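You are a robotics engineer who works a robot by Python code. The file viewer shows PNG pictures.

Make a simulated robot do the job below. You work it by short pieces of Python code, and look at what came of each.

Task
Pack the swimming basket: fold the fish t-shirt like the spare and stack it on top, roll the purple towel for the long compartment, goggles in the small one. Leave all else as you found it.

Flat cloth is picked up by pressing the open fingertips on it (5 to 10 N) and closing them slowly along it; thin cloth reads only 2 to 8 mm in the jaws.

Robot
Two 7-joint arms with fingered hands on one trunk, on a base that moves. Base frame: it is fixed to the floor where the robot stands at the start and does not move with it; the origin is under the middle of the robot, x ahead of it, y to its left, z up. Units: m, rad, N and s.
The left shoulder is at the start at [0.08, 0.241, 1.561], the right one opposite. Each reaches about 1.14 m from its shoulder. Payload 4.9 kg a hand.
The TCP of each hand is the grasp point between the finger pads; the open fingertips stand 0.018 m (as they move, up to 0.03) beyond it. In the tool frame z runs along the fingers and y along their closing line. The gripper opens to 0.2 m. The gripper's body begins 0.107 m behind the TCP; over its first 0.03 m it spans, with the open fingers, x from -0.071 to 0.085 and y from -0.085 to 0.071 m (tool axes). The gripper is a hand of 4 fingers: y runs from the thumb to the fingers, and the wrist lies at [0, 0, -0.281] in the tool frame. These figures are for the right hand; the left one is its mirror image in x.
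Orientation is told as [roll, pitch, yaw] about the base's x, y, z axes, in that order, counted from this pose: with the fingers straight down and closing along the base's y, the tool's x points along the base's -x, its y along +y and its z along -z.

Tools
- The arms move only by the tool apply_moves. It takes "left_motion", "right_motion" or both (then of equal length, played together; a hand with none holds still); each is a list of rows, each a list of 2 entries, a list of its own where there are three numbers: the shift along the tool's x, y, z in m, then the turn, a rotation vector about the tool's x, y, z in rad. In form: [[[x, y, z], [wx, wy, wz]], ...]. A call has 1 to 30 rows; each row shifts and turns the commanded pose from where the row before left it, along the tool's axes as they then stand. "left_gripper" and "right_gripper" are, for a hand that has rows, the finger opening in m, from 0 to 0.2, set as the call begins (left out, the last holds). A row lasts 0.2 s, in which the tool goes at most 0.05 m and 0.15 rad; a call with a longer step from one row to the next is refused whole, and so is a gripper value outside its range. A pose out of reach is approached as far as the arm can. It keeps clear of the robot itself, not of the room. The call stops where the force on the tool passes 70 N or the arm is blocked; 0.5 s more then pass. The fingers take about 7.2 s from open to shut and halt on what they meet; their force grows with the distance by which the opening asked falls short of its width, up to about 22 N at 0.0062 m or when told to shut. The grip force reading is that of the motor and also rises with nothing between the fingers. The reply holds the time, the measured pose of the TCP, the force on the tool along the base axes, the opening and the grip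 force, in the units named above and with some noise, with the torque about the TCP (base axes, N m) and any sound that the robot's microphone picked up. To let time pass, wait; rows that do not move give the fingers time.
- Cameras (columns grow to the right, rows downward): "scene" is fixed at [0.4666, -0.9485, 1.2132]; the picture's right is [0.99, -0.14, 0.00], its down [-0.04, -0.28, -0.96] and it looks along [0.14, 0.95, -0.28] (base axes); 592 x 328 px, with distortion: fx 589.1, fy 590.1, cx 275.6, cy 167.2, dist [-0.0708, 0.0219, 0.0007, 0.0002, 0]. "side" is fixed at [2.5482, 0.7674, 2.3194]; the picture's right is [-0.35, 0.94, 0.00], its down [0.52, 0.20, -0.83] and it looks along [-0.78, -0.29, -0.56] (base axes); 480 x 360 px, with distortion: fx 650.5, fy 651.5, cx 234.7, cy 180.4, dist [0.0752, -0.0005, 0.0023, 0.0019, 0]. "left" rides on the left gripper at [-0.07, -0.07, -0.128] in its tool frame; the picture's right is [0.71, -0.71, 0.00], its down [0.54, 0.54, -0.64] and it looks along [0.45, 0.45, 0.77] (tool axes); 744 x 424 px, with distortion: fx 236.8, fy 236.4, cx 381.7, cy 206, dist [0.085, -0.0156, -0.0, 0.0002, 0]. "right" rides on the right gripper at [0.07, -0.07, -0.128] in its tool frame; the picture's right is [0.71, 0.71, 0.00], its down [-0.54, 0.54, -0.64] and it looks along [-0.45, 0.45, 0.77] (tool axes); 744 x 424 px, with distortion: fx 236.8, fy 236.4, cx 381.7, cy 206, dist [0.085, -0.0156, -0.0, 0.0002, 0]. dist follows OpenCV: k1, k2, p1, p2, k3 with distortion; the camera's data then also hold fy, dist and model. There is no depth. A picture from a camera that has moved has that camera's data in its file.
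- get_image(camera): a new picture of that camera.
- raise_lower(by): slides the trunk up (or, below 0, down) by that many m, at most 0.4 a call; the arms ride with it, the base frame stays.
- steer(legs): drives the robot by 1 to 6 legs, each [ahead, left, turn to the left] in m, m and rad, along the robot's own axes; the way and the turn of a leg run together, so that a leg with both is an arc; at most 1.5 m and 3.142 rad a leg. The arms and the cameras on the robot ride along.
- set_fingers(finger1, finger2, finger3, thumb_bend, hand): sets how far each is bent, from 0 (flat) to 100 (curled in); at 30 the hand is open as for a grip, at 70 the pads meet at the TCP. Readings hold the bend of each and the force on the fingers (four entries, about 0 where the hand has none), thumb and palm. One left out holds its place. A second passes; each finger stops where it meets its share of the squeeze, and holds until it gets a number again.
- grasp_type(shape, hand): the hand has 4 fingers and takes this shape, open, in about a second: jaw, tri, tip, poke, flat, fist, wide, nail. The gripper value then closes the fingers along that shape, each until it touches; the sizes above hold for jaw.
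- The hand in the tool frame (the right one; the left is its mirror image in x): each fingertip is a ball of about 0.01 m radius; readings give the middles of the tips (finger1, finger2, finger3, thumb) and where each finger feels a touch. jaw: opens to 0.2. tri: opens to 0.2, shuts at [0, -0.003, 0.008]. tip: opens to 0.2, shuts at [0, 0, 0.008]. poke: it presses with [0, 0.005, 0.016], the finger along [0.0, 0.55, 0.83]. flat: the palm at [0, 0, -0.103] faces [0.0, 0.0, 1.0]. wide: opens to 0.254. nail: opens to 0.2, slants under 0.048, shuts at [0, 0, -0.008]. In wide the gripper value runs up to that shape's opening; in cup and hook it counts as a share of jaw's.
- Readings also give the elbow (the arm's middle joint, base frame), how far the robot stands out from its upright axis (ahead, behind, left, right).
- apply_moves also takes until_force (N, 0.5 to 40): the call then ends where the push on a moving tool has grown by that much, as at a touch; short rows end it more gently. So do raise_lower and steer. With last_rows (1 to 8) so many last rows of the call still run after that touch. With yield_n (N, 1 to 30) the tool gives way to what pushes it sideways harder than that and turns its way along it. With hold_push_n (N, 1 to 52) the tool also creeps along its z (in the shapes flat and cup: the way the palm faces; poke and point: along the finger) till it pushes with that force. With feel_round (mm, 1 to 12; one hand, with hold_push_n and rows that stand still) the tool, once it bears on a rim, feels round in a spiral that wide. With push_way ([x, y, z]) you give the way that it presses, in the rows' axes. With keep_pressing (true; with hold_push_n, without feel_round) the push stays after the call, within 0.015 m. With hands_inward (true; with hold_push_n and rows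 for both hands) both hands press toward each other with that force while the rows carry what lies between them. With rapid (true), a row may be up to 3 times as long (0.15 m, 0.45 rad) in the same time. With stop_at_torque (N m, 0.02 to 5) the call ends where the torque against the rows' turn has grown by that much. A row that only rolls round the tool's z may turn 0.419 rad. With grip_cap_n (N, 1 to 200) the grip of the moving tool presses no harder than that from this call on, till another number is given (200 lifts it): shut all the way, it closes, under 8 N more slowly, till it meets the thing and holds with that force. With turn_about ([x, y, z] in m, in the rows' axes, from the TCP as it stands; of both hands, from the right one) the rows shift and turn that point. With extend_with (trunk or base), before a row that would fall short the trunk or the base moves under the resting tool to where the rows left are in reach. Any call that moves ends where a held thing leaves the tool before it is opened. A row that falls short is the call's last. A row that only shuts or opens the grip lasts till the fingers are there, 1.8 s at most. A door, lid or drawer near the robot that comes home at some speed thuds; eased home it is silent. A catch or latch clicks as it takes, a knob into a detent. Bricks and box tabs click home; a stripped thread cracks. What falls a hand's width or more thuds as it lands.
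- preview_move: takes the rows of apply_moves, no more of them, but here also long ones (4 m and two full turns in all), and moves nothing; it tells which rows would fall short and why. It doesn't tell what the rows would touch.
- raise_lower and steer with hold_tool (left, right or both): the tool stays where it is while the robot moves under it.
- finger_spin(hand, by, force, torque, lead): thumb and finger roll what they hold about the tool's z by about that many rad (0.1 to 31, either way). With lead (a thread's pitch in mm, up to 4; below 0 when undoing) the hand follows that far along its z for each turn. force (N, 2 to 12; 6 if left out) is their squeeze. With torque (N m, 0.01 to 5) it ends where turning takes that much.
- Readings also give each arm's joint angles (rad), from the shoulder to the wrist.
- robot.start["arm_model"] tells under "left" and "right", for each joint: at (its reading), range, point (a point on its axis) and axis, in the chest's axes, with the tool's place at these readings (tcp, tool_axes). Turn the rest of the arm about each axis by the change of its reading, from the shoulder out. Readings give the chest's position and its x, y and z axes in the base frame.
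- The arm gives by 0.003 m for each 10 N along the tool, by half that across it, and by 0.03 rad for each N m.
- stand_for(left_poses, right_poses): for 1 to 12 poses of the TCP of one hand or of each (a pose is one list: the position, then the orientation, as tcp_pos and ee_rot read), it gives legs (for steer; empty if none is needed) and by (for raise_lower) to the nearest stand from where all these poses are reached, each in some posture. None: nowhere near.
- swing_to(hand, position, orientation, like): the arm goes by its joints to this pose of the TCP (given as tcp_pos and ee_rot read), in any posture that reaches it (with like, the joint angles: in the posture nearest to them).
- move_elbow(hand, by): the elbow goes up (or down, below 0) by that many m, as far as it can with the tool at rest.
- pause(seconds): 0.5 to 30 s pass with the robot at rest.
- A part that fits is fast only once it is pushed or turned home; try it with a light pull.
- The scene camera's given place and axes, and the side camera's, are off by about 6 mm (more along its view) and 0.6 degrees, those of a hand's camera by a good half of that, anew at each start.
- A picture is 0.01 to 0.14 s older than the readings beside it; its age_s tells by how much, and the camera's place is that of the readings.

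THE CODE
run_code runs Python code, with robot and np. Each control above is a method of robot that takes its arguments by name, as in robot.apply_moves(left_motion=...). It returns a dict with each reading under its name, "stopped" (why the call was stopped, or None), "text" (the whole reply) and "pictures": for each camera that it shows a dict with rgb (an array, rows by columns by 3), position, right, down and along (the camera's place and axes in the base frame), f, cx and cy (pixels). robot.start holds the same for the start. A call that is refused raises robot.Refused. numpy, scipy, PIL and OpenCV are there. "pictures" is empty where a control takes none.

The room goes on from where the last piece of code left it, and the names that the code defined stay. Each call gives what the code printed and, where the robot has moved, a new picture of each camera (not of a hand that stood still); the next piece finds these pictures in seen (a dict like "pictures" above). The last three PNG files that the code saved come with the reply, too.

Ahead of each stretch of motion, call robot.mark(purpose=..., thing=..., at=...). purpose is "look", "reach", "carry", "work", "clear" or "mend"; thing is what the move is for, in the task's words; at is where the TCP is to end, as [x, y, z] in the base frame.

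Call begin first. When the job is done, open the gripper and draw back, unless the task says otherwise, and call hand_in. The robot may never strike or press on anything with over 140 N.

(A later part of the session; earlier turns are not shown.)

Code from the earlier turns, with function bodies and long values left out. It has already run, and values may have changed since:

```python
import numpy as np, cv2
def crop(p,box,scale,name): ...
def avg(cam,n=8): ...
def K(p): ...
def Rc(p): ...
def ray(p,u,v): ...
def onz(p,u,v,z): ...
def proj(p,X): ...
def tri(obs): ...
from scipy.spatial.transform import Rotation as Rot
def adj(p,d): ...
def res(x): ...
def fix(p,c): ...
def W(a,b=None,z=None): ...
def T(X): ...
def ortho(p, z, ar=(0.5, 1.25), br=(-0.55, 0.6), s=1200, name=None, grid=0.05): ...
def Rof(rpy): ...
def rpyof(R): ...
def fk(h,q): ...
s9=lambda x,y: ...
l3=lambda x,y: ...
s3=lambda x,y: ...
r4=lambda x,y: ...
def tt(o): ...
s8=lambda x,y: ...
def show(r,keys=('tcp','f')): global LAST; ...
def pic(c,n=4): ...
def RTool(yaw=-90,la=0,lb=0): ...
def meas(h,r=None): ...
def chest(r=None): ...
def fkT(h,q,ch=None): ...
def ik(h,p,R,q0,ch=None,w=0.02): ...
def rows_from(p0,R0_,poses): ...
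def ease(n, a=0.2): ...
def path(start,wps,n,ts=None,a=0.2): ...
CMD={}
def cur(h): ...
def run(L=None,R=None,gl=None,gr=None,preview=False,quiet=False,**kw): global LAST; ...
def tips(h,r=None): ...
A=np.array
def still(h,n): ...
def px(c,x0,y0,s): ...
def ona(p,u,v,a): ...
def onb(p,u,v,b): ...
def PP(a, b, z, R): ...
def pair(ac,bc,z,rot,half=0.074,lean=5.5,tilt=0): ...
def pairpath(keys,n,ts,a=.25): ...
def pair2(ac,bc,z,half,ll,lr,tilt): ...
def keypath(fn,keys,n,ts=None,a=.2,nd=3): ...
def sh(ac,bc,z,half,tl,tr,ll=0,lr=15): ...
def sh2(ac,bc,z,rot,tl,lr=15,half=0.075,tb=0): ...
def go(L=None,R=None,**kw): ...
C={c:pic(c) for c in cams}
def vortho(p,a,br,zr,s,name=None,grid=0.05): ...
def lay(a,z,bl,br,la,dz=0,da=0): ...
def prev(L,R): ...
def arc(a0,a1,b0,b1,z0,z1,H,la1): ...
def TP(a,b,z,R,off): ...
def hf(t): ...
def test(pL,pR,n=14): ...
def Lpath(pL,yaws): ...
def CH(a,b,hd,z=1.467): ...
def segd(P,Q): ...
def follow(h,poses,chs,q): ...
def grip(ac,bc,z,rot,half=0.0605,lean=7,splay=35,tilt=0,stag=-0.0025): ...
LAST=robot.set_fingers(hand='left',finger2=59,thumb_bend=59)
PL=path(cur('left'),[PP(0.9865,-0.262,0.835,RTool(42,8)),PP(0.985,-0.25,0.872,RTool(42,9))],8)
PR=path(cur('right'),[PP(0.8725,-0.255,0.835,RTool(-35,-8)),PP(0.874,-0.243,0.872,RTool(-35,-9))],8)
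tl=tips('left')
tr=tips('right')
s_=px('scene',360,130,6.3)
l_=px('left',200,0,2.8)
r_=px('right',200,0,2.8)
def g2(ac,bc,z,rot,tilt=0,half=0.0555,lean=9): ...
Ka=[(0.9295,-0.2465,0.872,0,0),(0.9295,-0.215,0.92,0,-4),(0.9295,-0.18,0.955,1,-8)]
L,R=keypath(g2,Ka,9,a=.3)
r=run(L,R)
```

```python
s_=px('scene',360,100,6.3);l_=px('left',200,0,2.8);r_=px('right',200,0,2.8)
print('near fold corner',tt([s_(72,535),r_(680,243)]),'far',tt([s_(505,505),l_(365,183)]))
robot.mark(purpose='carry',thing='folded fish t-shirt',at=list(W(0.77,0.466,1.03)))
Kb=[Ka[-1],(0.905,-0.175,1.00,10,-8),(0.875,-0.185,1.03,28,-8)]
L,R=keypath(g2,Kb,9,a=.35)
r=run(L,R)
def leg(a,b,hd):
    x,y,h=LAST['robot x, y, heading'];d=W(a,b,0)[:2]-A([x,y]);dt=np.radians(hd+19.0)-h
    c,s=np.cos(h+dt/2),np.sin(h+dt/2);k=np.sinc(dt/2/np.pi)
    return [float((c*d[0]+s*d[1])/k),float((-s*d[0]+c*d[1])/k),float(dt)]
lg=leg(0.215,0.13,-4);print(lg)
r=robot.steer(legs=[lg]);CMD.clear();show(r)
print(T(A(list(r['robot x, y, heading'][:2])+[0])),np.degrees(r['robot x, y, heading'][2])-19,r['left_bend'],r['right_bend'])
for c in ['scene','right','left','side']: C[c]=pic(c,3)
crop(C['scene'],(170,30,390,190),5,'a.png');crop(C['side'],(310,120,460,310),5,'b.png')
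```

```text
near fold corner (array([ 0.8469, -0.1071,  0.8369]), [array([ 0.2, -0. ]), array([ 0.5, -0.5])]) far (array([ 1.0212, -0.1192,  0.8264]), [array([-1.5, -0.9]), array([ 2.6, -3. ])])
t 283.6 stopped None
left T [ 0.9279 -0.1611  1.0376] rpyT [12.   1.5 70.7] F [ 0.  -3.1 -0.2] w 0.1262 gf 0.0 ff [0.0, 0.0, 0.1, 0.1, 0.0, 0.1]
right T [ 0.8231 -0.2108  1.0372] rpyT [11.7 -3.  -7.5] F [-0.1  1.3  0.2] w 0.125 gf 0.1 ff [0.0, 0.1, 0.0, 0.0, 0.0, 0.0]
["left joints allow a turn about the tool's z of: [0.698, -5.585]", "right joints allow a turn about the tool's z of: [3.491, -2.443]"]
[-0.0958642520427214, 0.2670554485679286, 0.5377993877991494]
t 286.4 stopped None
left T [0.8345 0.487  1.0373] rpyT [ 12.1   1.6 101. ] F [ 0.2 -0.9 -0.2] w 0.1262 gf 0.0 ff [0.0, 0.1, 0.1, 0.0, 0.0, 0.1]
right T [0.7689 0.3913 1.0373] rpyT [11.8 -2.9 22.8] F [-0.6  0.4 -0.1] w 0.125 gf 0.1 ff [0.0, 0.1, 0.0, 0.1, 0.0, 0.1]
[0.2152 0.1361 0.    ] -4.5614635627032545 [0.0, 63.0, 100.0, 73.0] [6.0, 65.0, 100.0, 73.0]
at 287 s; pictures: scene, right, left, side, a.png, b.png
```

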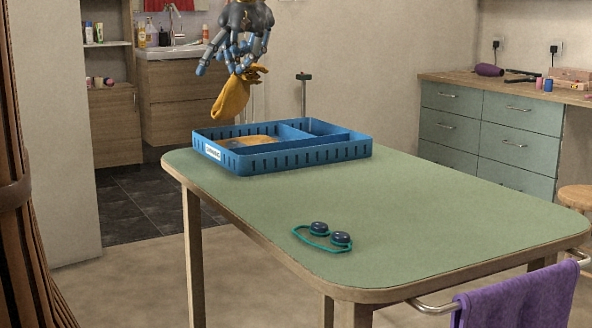

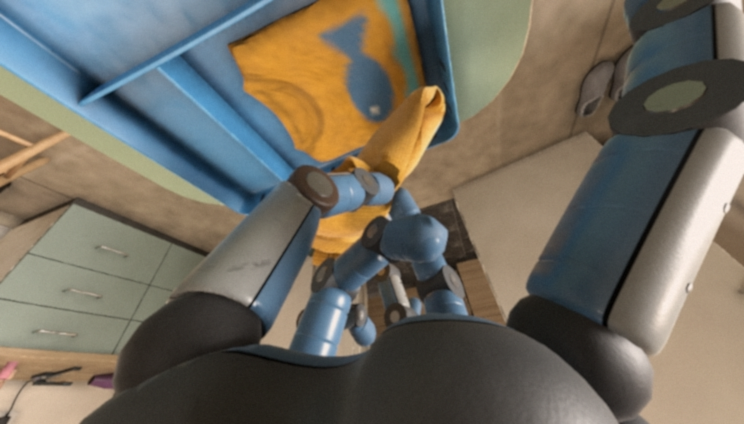

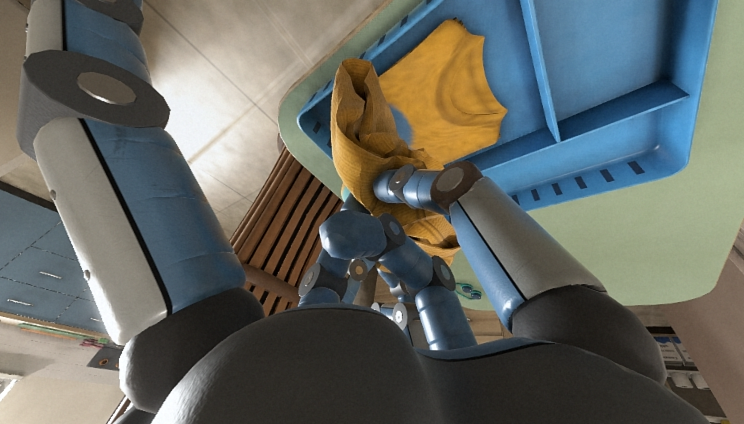

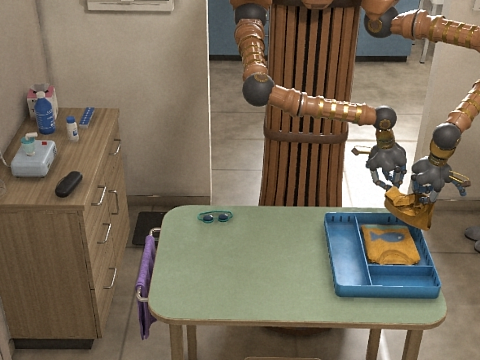

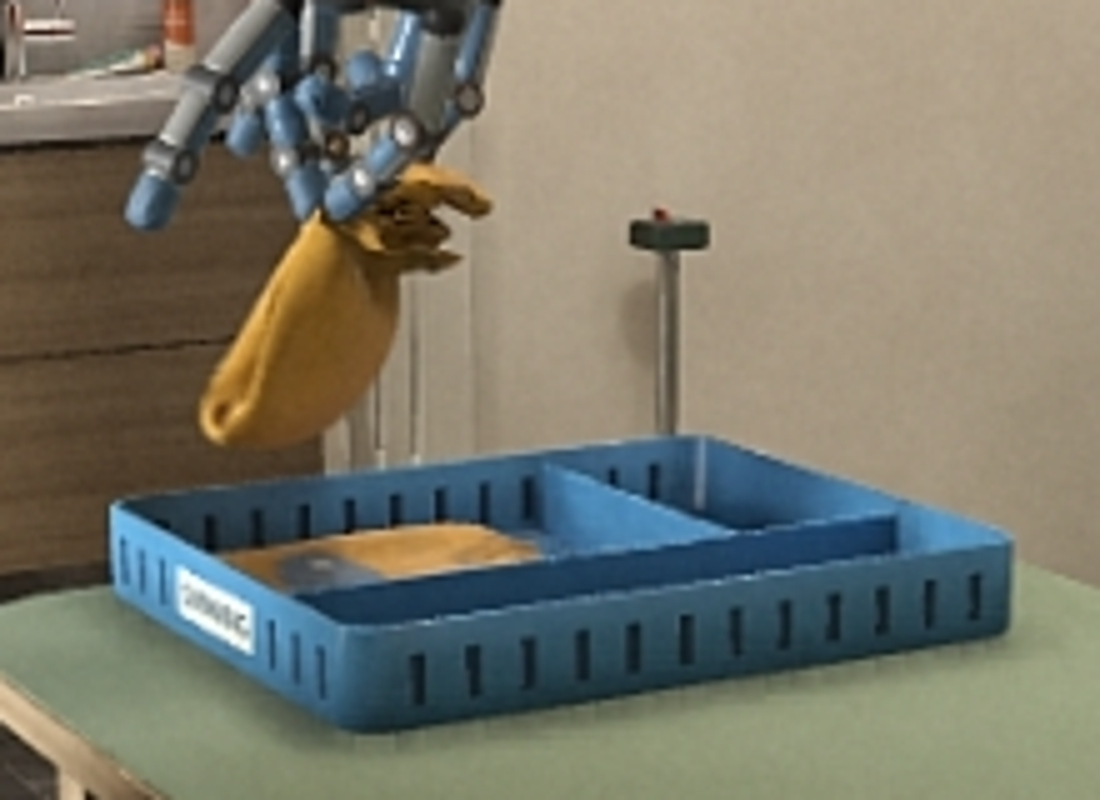

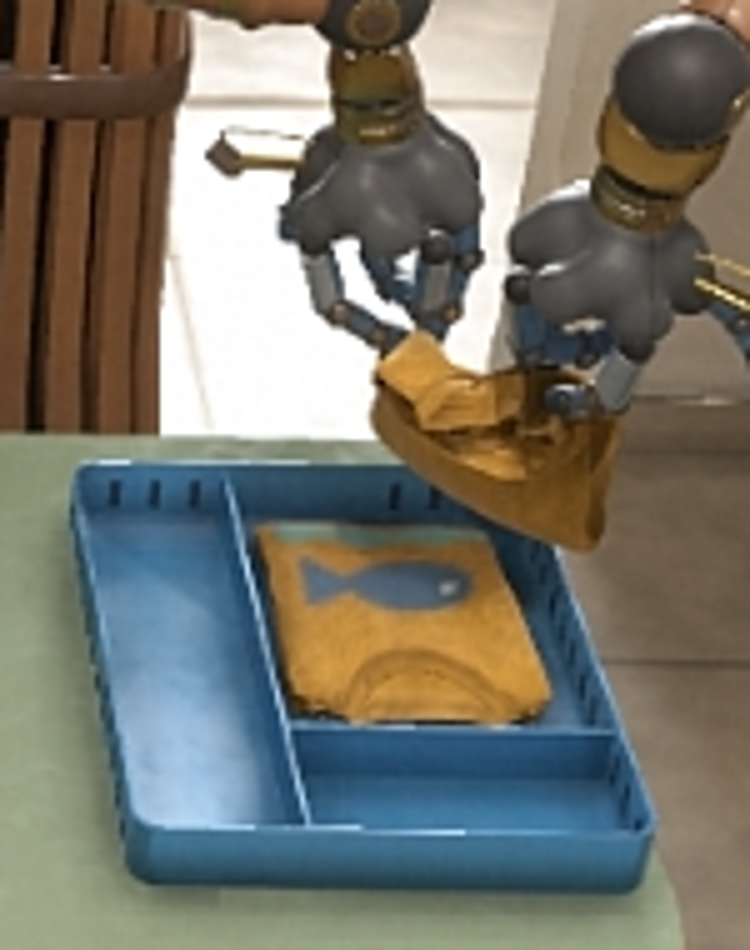

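```python
robot.mark(purpose='carry',thing='folded fish t-shirt',at=list(W(0.857,0.456,0.858)))
pl=meas('left');pr=meas('right');pc=(pl[0]+pl[1][:,2]*.008+pr[0]+pr[1][:,2]*.008)/2;print(pc)
k0=(pc[0],pc[1],pc[2],58.3,-8)
print(np.round(g2(*k0)[0][0]-pl[0],4),np.round(g2(*k0)[1][0]-pr[0],4))
Kc=[k0,(0.78,0.408,1.005,88,-8),(0.778,0.400,0.965,92,-8)]
L,R=keypath(g2,Kc,12,ts=[1.3,2.0],a=.3)
Kd=[Kc[-1],(0.80,0.40,0.938,92,-7),(0.833,0.40,0.902,91,-4),(0.857,0.40,0.852,90,0)]
L2,R2=keypath(g2,Kd,12,a=.3)
prev(L+L2,R+R2)
r=run(L,R)
for c in ['scene','right','left','side']: C[c]=pic(c,3)
crop(C['scene'],(170,50,390,190),5,'a.png');crop(C['side'],(310,140,460,310),5,'b.png')
```

```text
[0.8008 0.4397 1.0295]
[-0.     -0.0014  0.    ] [0.     0.0014 0.    ]
left_motion 24 max step 0.017 0.11
right_motion 24 max step 0.017 0.11
every row is in reach
left fingertips at the last pose, as now bent (base frame): [[0.542, 0.781, 0.854], [0.655, 0.692, 0.849], [0.64, 0.733, 0.913], [0.667, 0.714, 0.856]]
right fingertips at the last pose, as now bent (base frame): [[0.657, 0.468, 0.852], [0.678, 0.611, 0.85], [0.691, 0.569, 0.913], [0.697, 0.602, 0.857]]
t 290.7 stopped None
left T [0.7806 0.4561 0.9728] rpyT [ 11.8   1.1 134.9] F [-0.3  0.   1. ] w 0.1262 gf 0.0 ff [0.0, 0.0, 0.0, 0.0, 0.1, 0.1]
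right T [0.7781 0.3425 0.9724] rpyT [11.8 -2.6 55.9] F [-0.2 -0.3  1. ] w 0.125 gf 0.1 ff [0.0, 0.0, 0.1, 0.1, 0.0, 0.0]
["left joints allow a turn about the tool's z of: [1.396, -4.712]", "right joints allow a turn about the tool's z of: [4.189, -1.745]"]
at 291 s; pictures: scene, right, left, side, a.png, b.png
```

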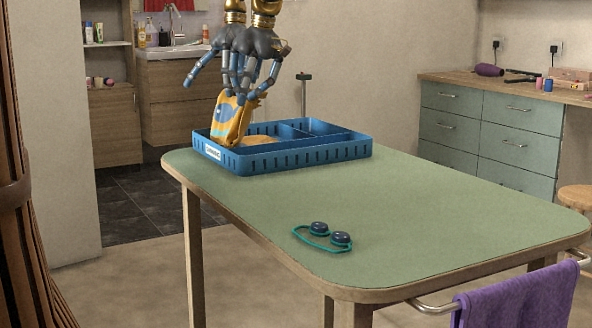

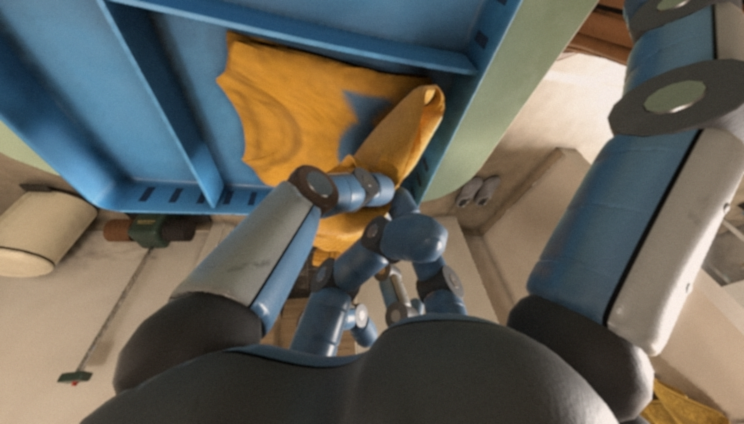

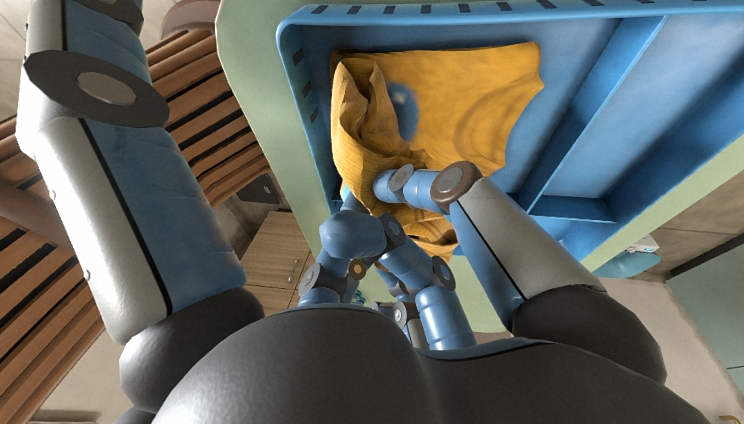

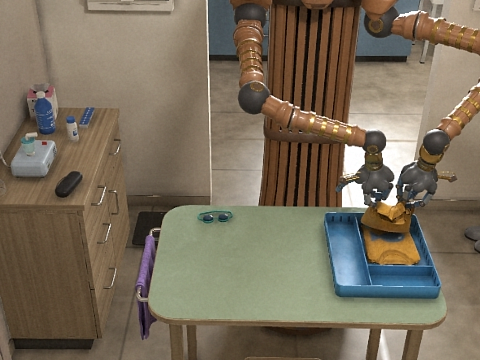

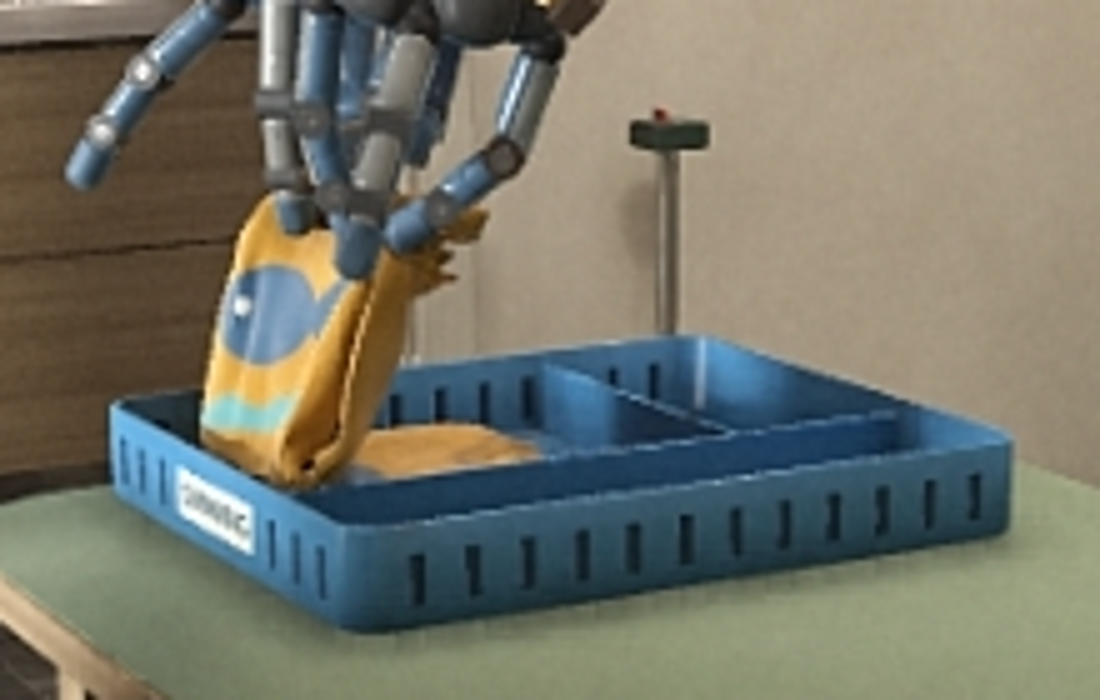

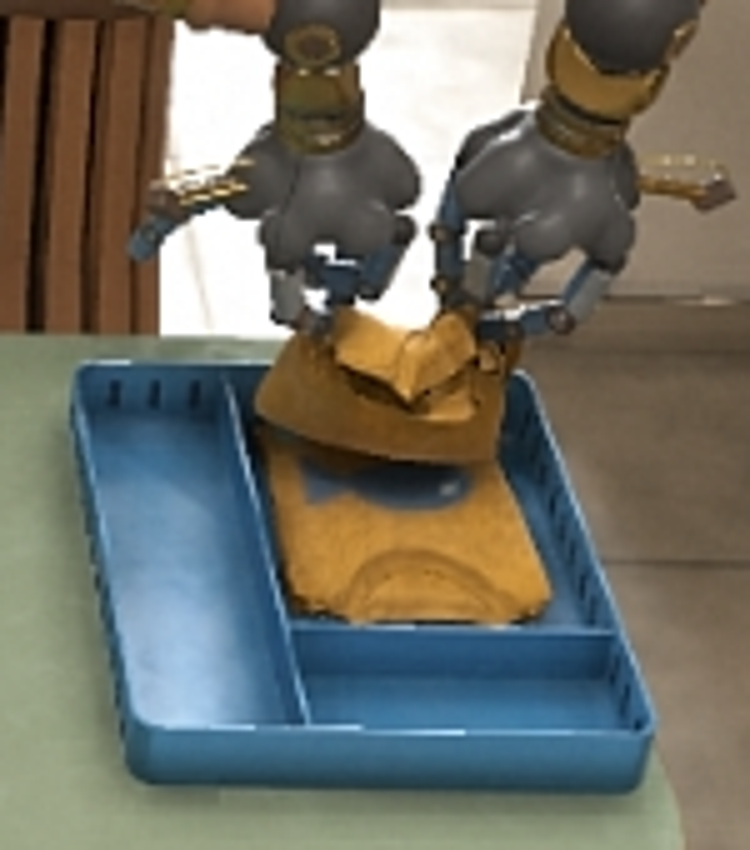

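```python
s_=px('scene',170,50,5);d_=px('side',310,140,5)
print('right corner',tt([s_(292,478),(C['right'],433,87),d_(256,408)]))
print('left corner',tt([(C['left'],352,60),d_(497,458),s_(205,447)]))
for p in [(330,50),(540,43)]: print('spare',T(onz(C['left'],*p,0.812)).round(3))
for p in [(228,33),(432,79)]: print('spare',T(onz(C['right'],*p,0.812)).round(3))
```

```text
right corner (array([0.7114, 0.3199, 0.8413]), [array([1.9, 1.5]), array([ 2.9, -0.4]), array([ 1. , -0.9])])
left corner (array([0.731 , 0.4912, 0.8193]), [array([-0.5, -4.8]), array([-0.2, -2.1]), array([2.2, 1.7])])
spare [0.708 0.492 0.812]
spare [0.901 0.5   0.812]
spare [0.903 0.321 0.812]
spare [0.706 0.324 0.812]
at 291 s; pictures: none, as the robot has not moved
```

```python
Kd=[Kc[-1],(0.773,0.401,0.951,93,-8),(0.80,0.401,0.932,93,-7),(0.835,0.401,0.899,92,-4),(0.859,0.401,0.852,90.5,0)]
L2,R2=keypath(g2,Kd,14,a=.3)
r=run(L2,R2);print(r['left_bend'],r['right_bend'],tips('left')[[0,1,3]],tips('right')[[0,1,3]])
for c in ['scene','right','left','side']: C[c]=pic(c,3)
crop(C['scene'],(170,70,390,190),5,'a.png');crop(C['left'],(150,0,600,330),2.4,'b.png');crop(C['right'],(200,0,650,330),2.4,'c.png')
```

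```text
t 294.0 stopped None
left T [0.8627 0.4569 0.8609] rpyT [  5.9   6.6 133. ] F [ 0.3 -1.7  1.9] w 0.1262 gf 0.1 ff [0.0, 0.0, 0.1, 0.0, 0.0, 0.0]
right T [0.8565 0.3439 0.8602] rpyT [ 5.4 -7.4 55.2] F [-0.3  0.5  0.7] w 0.125 gf 0.0 ff [0.0, 0.1, 0.1, 0.0, 0.0, 0.0]
["left joints allow a turn about the tool's z of: [1.222, -5.236]", "right joints allow a turn about the tool's z of: [4.538, -1.571]"]
[0.0, 64.0, 100.0, 72.0] [6.0, 65.0, 100.0, 73.0] [[0.7666 0.5614 0.8549]
 [0.8458 0.4424 0.8502]
 [0.8639 0.458  0.8568]] [[0.7768 0.229  0.8521]
 [0.8425 0.3579 0.8516]
 [0.8582 0.3433 0.8573]]
at 294 s; pictures: scene, right, left, side, a.png, b.png, c.png
```

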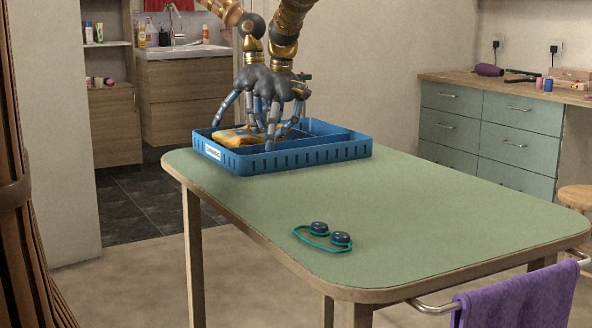

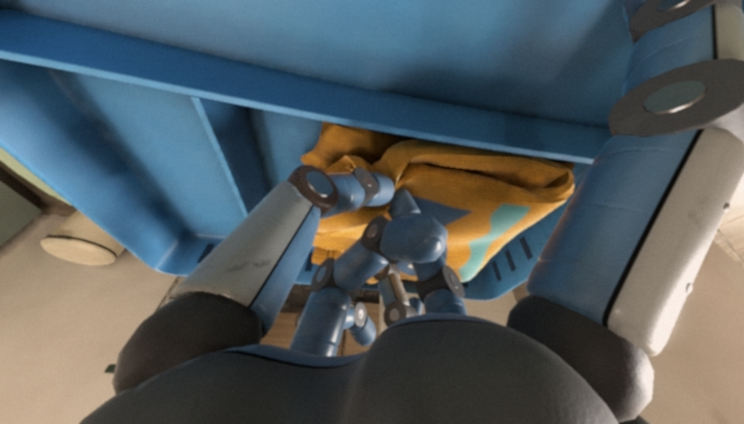

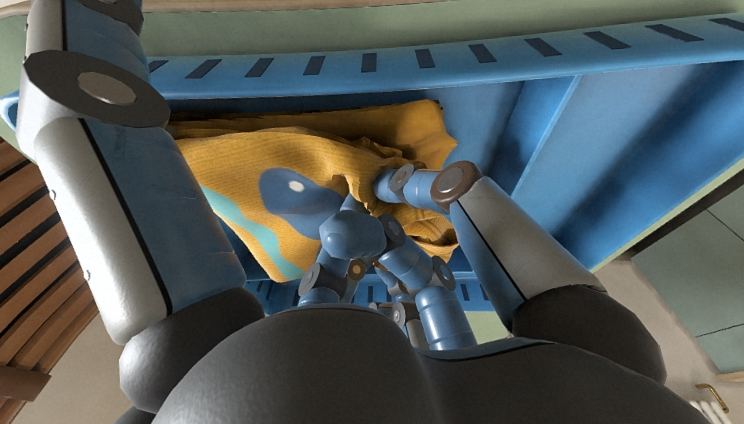

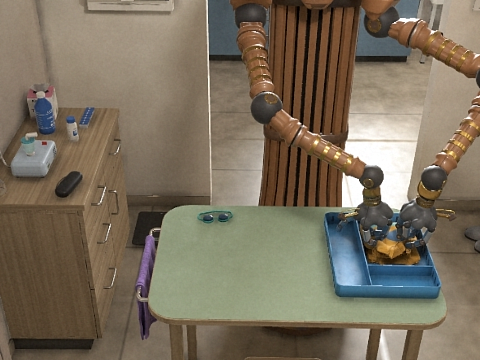

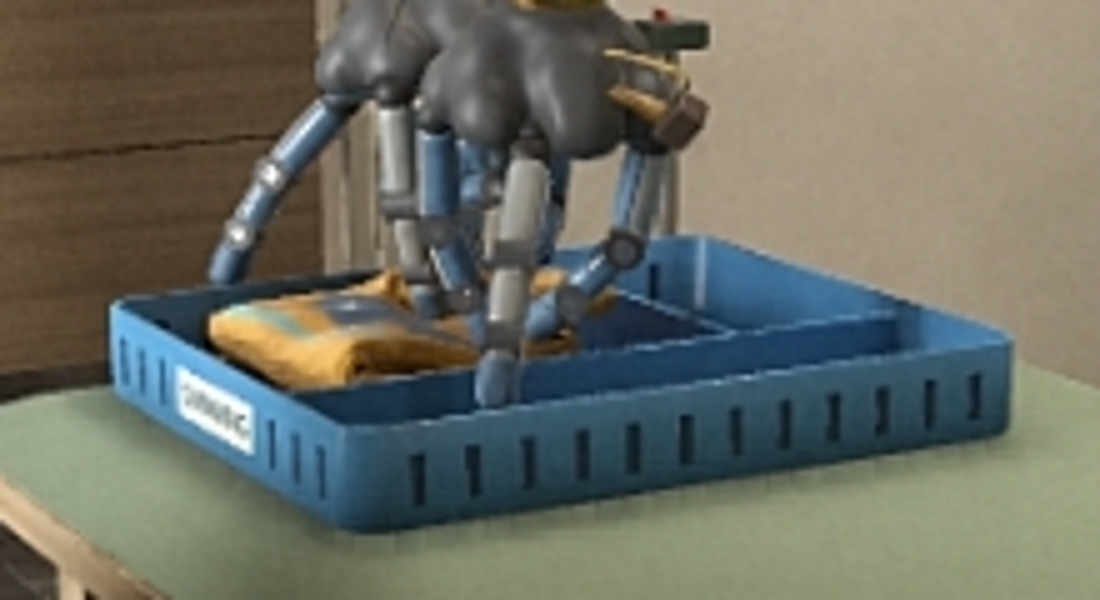

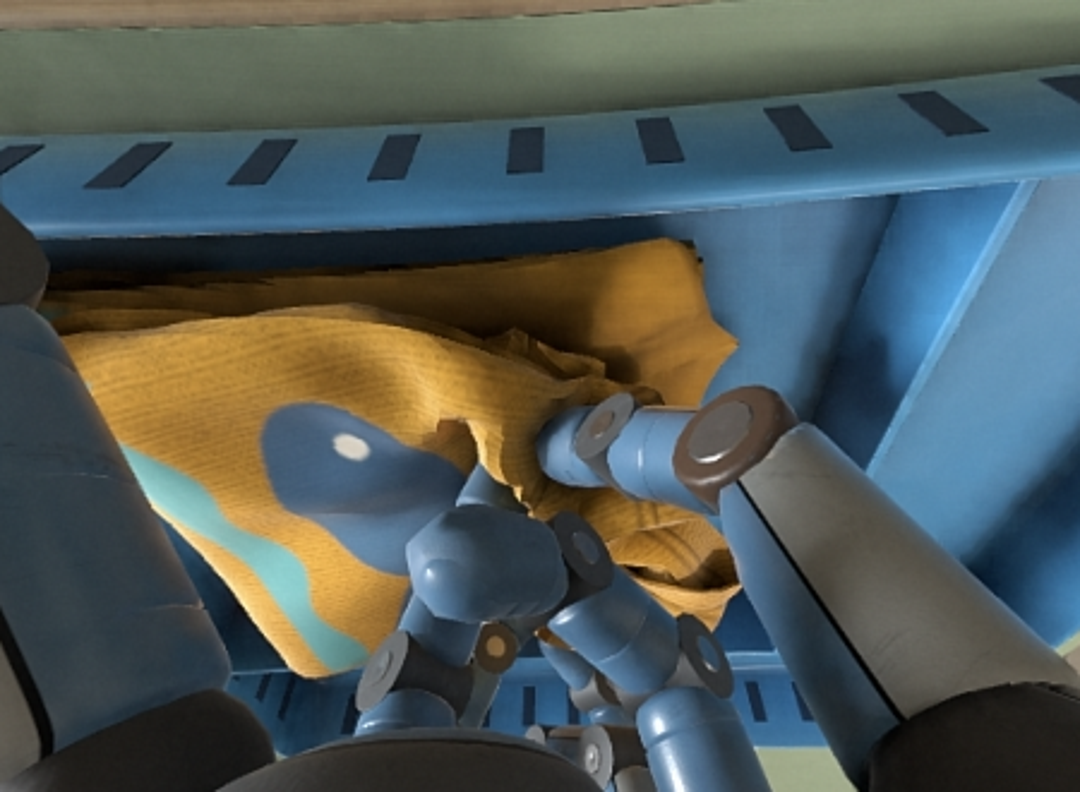

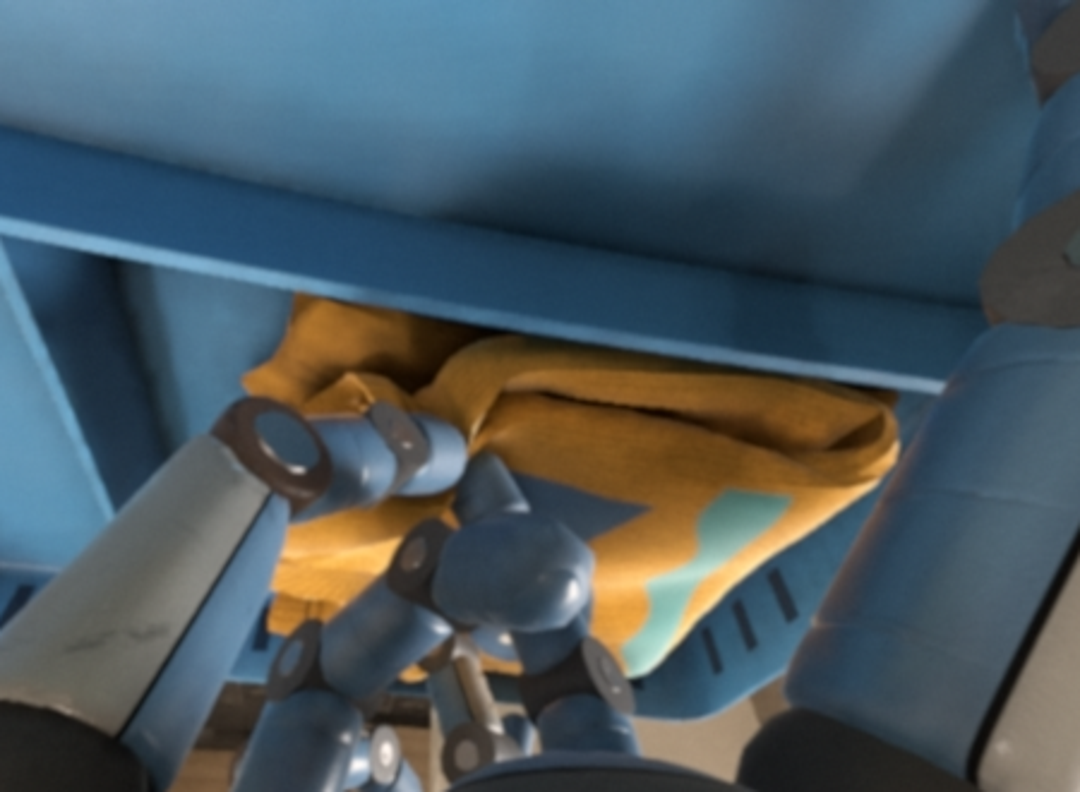

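```python
robot.mark(purpose='work',thing='folded fish t-shirt (spread the corners)',at=list(W(0.861,0.456,0.853)))
L,R=keypath(g2,[Kd[-1],(0.859,0.401,0.8445,90.5,0)],3)
r=run(L,R);print(tips('left')[[1,3]],tips('right')[[1,3]])
r=robot.set_fingers(hand='right',thumb_bend=58,finger2=64)
r=robot.set_fingers(hand='left',thumb_bend=58,finger2=63);show(r);print(r['left_bend'],r['right_bend'],tips('left')[[1,3]],tips('right')[[1,3]])
for c in ['scene','right','left','side']: C[c]=pic(c,3)
crop(C['scene'],(170,70,390,190),5,'a.png');crop(C['left'],(150,0,600,330),2.4,'b.png');crop(C['right'],(200,0,650,330),2.4,'c.png')
```

```text
t 294.9 stopped None
left T [0.8619 0.4572 0.8553] rpyT [  6.    6.7 133. ] F [ 1.9 -0.7  9.1] w 0.1262 gf 0.0 ff [0.1, 0.0, 0.0, 0.0, 0.1, 0.0]
right T [0.8564 0.3442 0.8544] rpyT [ 5.5 -7.5 55.2] F [-1.3 -0.5  4.2] w 0.125 gf 0.1 ff [0.0, 0.0, 0.0, 0.1, 0.2, 0.1]
["left joints allow a turn about the tool's z of: [1.222, -5.236]", "right joints allow a turn about the tool's z of: [4.538, -1.571]"]
[[0.8463 0.4428 0.8436]
 [0.8632 0.4583 0.8512]] [[0.8424 0.3583 0.8458]
 [0.8581 0.3436 0.8515]]
t 297.4 stopped None
left T [0.8622 0.4576 0.8527] rpyT [  5.9   6.6 133. ] F [ 0.  -0.2  2.4] w 0.1319 gf 0.0 ff [0.1, 0.0, 0.0, 0.1, 0.1, 0.0]
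right T [0.8566 0.3441 0.8528] rpyT [ 5.4 -7.4 55.2] F [-0.2 -0.7  1.5] w 0.1319 gf 0.0 ff [0.1, 0.0, 0.0, 0.0, 0.1, 0.0]
[0.0, 64.0, 100.0, 59.0] [6.0, 65.0, 100.0, 57.0] [[0.8427 0.4388 0.8474]
 [0.8903 0.4819 0.841 ]] [[0.8378 0.359  0.8478]
 [0.8906 0.3218 0.8407]]
at 297 s; pictures: scene, right, left, side, a.png, b.png, c.png
```

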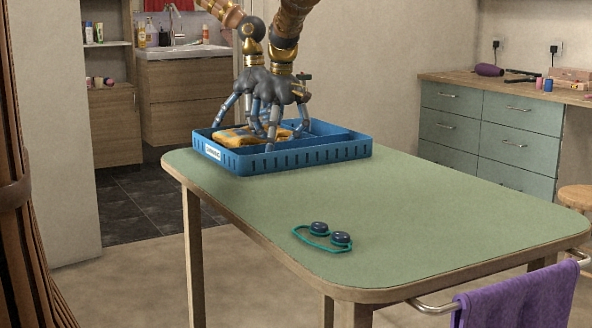

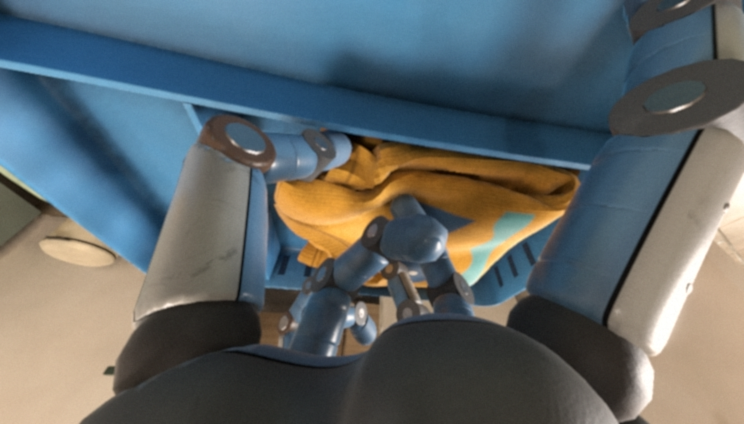

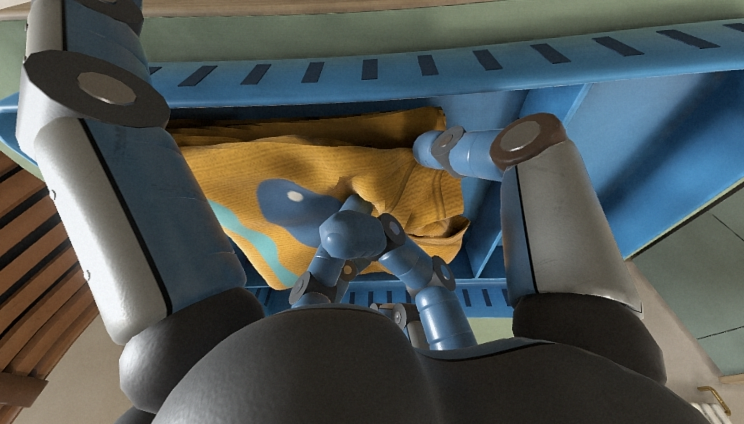

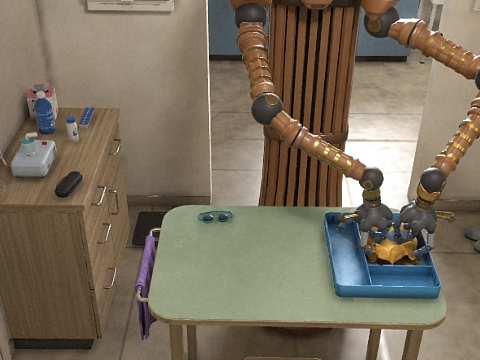

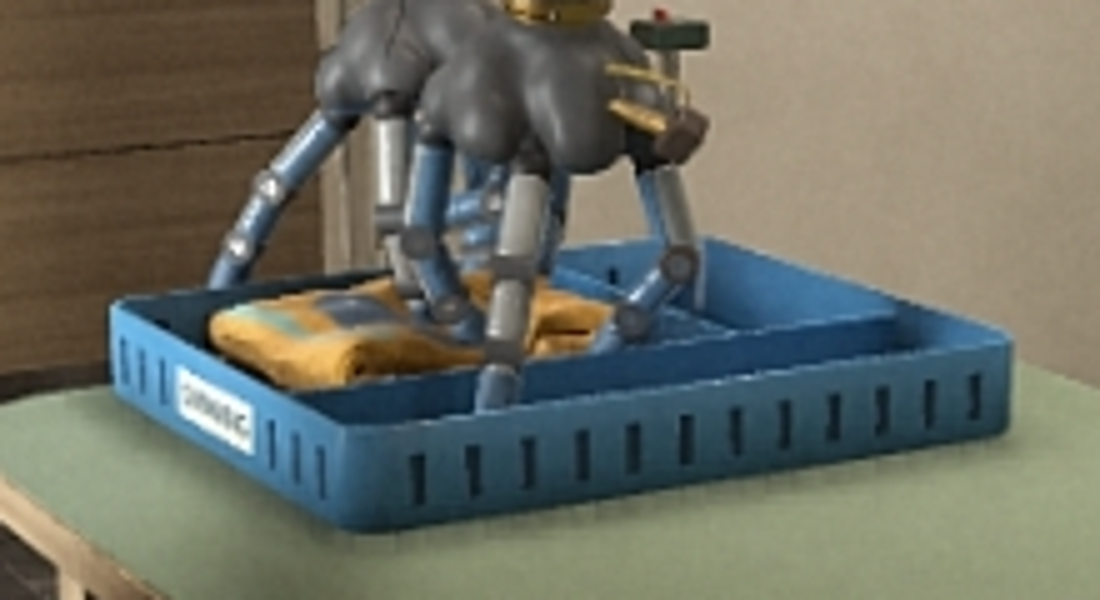

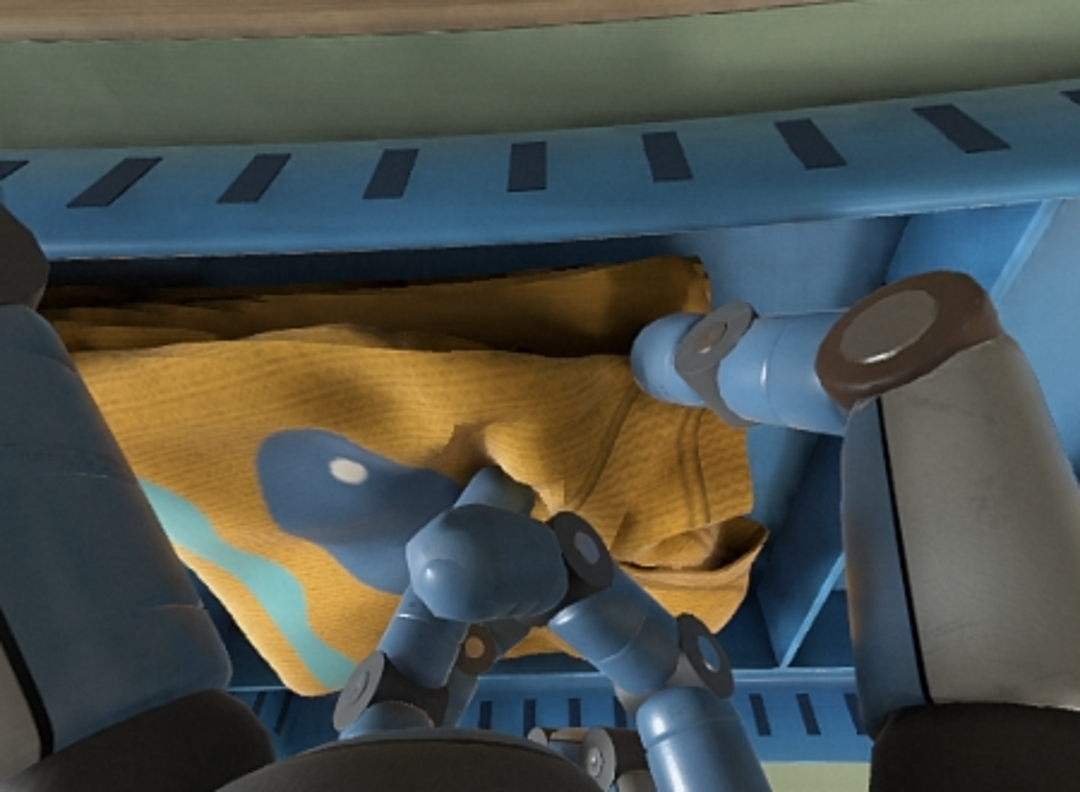

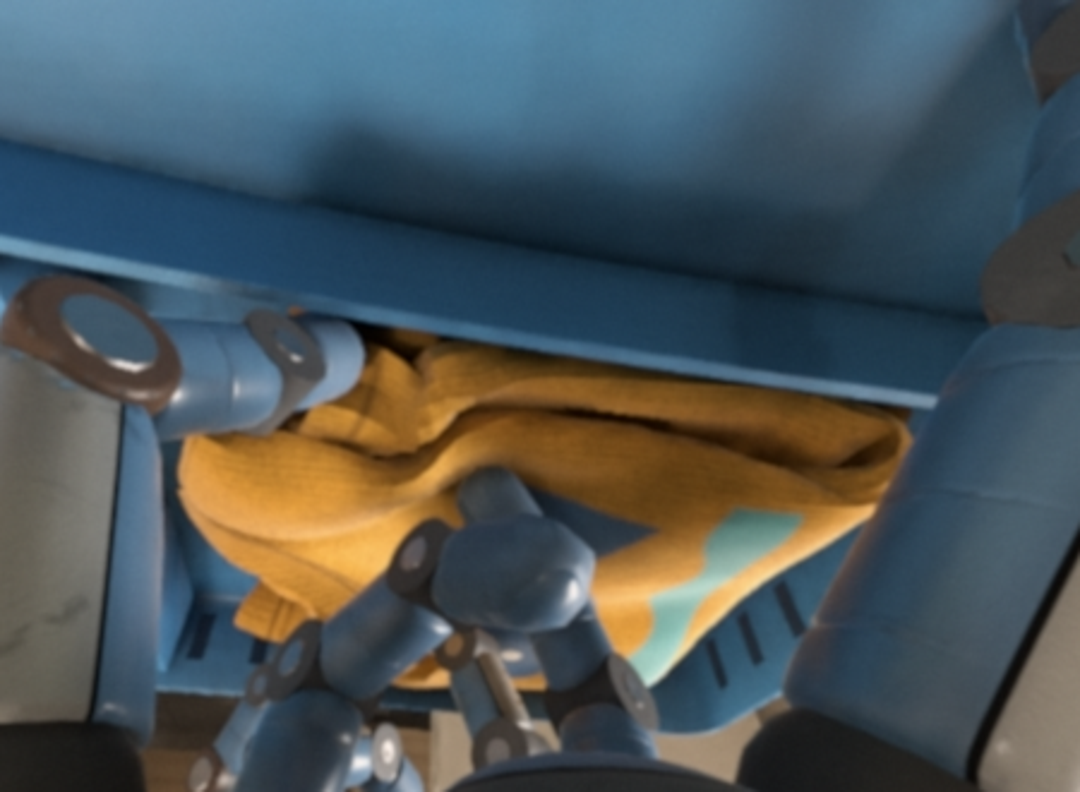

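```python
robot.mark(purpose='clear',thing='folded fish t-shirt',at=list(W(0.83,0.53,0.96)))
PL=path(cur('left'),[PP(0.855,0.456,0.875,RTool(132,0,8)),PP(0.83,0.53,0.955,RTool(150,0,3))],9,ts=[1,2.2])
PR=path(cur('right'),[PP(0.85,0.345,0.875,RTool(55,0,-8)),PP(0.85,0.28,0.955,RTool(25,0,-3))],9,ts=[1,2.2])
r=go(PL,PR)
for c in ['scene','right','left','side']: C[c]=pic(c,4)
crop(C['scene'],(185,105,345,180),7,'a.png');crop(C['side'],(345,200,445,300),9,'b.png');ortho(C['right'],0.85,(0.66,0.98),(0.26,0.56),2800,'c.png',0.02)
```

```text
t 298.6 stopped stopped in row 4 (left hand): the held thing left the tool; the commanded pose is now the measured one
left T [0.8568 0.4563 0.8753] rpyT [  5.5   6.1 132.5] F [ 0.6 -1.5 -1.3] w 0.133 gf 0.0 ff [0.1, 0.1, 0.1, 0.1, 0.1, 0.0]
right T [0.8506 0.3434 0.8761] rpyT [ 4.8 -7.  54.8] F [ 0.2  0.7 -0.2] w 0.1319 gf 0.0 ff [0.1, 0.0, 0.0, 0.0, 0.0, 0.0]
["left joints allow a turn about the tool's z of: [1.222, -5.236]", "right joints allow a turn about the tool's z of: [4.363, -1.571]", 'stopped in row 4 (left hand): the held thing left the tool; the commanded pose is now the measured one']
t 300.1 stopped None
left T [0.8307 0.5306 0.9626] rpyT [  2.7   1.4 150. ] F [ 1.5 -1.4 -1.4] w 0.1326 gf 0.0 ff [0.0, 0.0, 0.1, 0.0, 0.0, 0.0]
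right T [0.8503 0.2796 0.9626] rpyT [ 2.7 -1.4 25. ] F [-2.5  0.7 -0.5] w 0.1319 gf 0.0 ff [0.1, 0.1, 0.0, 0.0, 0.0, 0.0]
["left joints allow a turn about the tool's z of: [1.571, -4.363]", "right joints allow a turn about the tool's z of: [3.84, -2.269]"]
at 300 s; pictures: scene, right, left, side, a.png, b.png, c.png
```

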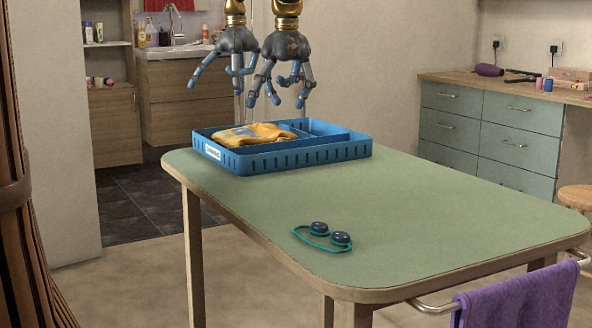

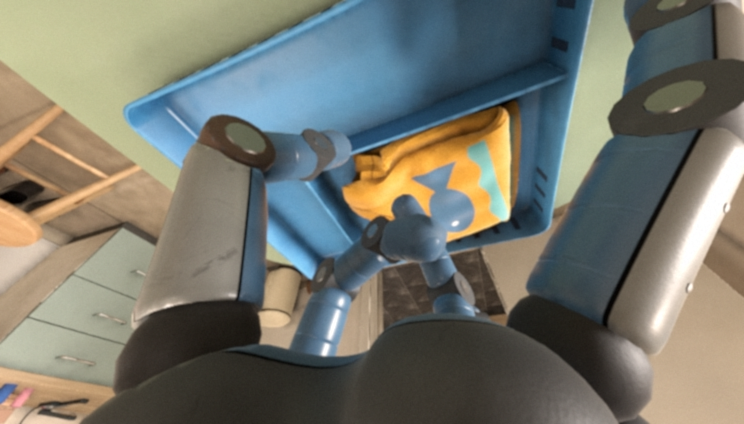

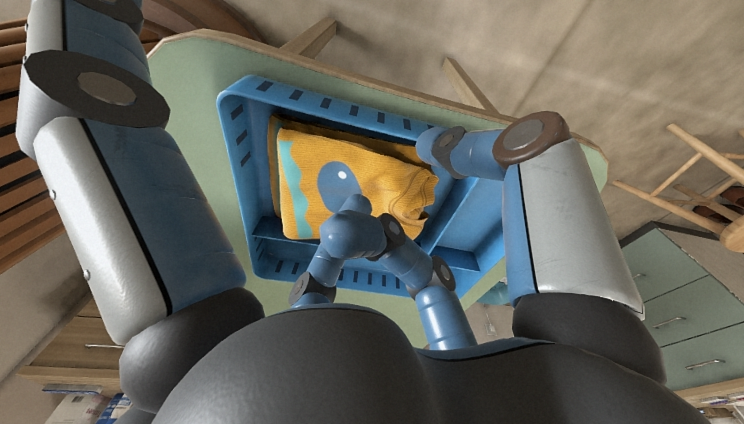

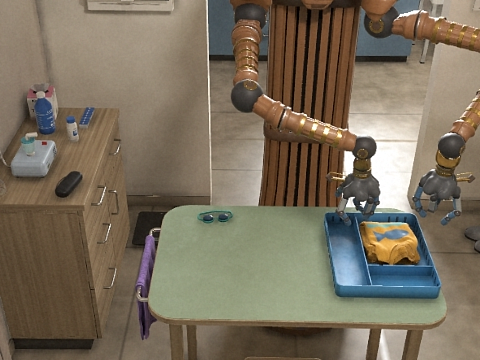

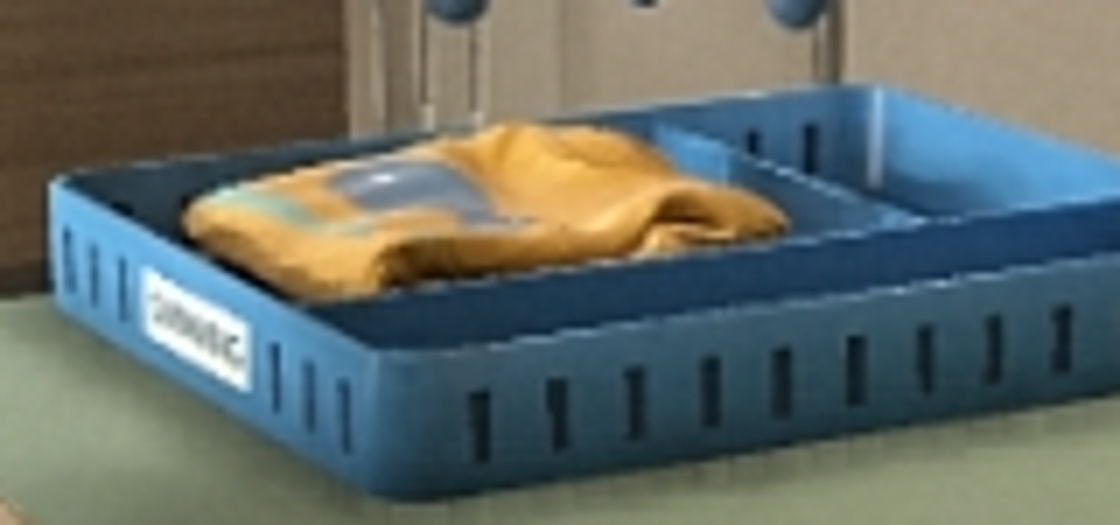

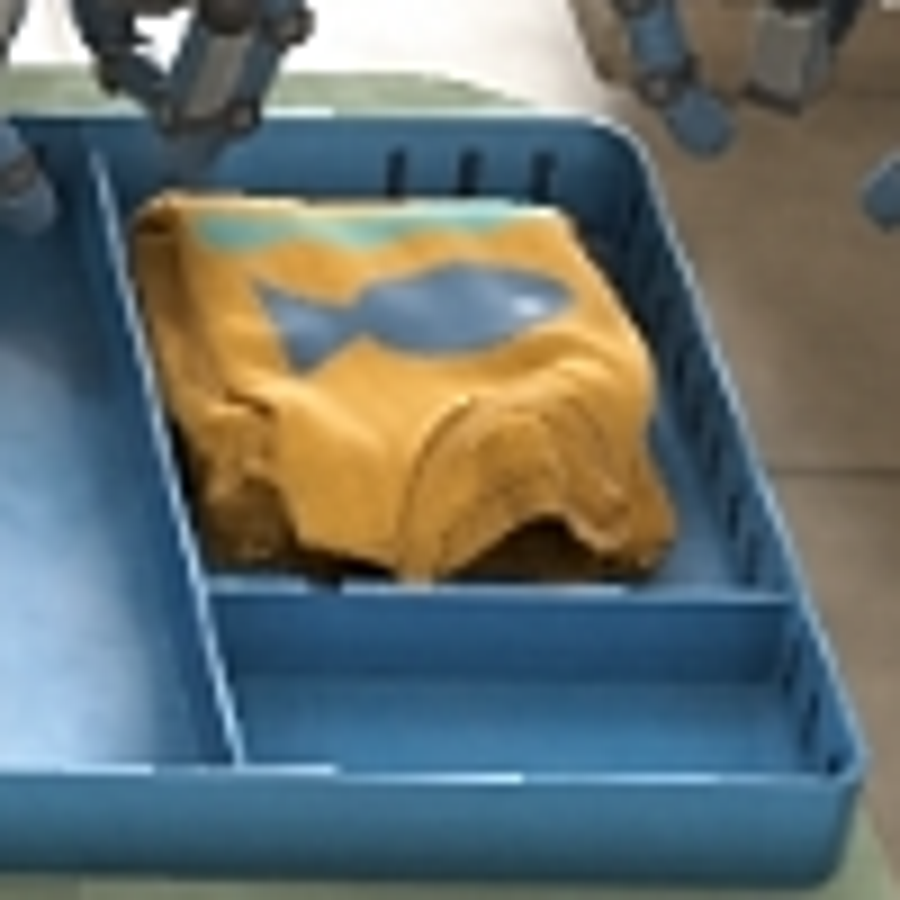

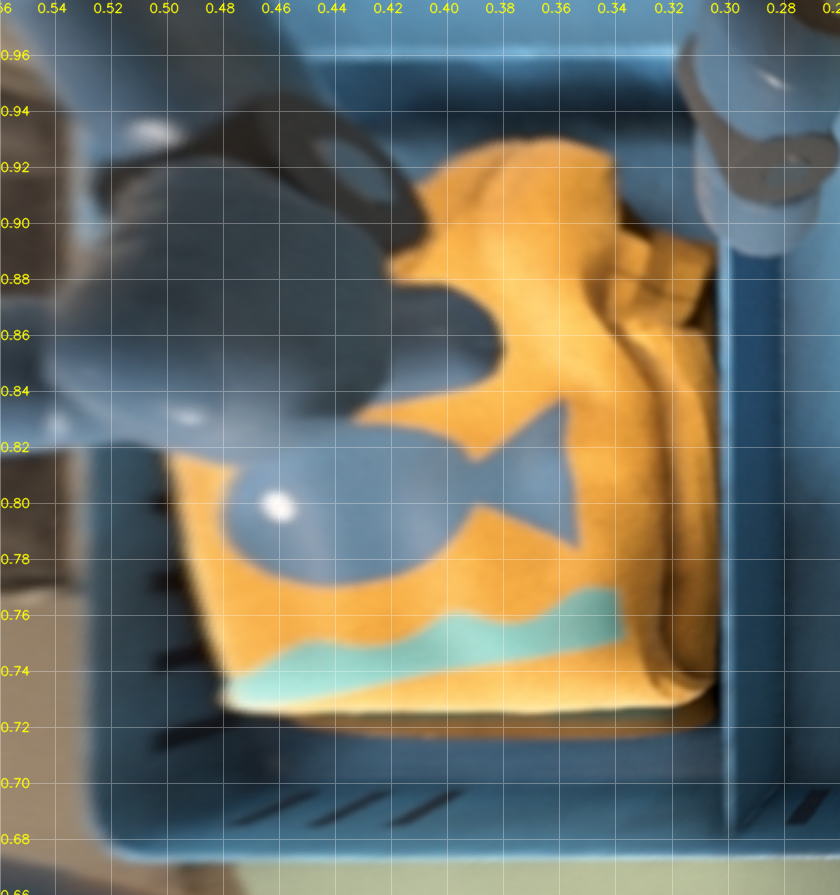

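```python
crop(C['left'],(255,100,465,260),5.3,'a.png');crop(C['right'],(330,90,530,250),5.3,'b.png')
s_=px('scene',185,105,7);d_=px('side',345,200,9)
print('arch top',tt([s_(520,125),d_(565,372)]))
print('near shoulder',tt([s_(700,185),d_(330,400)]))
print('eye',tt([s_(383,179),d_(532,305)]))
print('fold R',tt([s_(385,245),d_(160,197)]),'fold L',tt([s_(190,208),d_(560,210)]))
```

```text
arch top (array([0.8602, 0.4536, 0.8666]), [array([-0.2, -0.2]), array([-0.1,  0.2])])
near shoulder (array([0.8863, 0.3563, 0.8631]), [array([-1.9, -2.3]), array([-1.1,  2.1])])
eye (array([0.7984, 0.455 , 0.8504]), [array([-0.2, -0.2]), array([-0.1,  0.2])])
fold R (array([0.7384, 0.3167, 0.8571]), [array([0.2, 0.2]), array([ 0.1, -0.2])]) fold L (array([0.7243, 0.4817, 0.8414]), [array([-0.2, -0.3]), array([-0.1,  0.2])])
at 300 s; pictures: a.png, b.png
```

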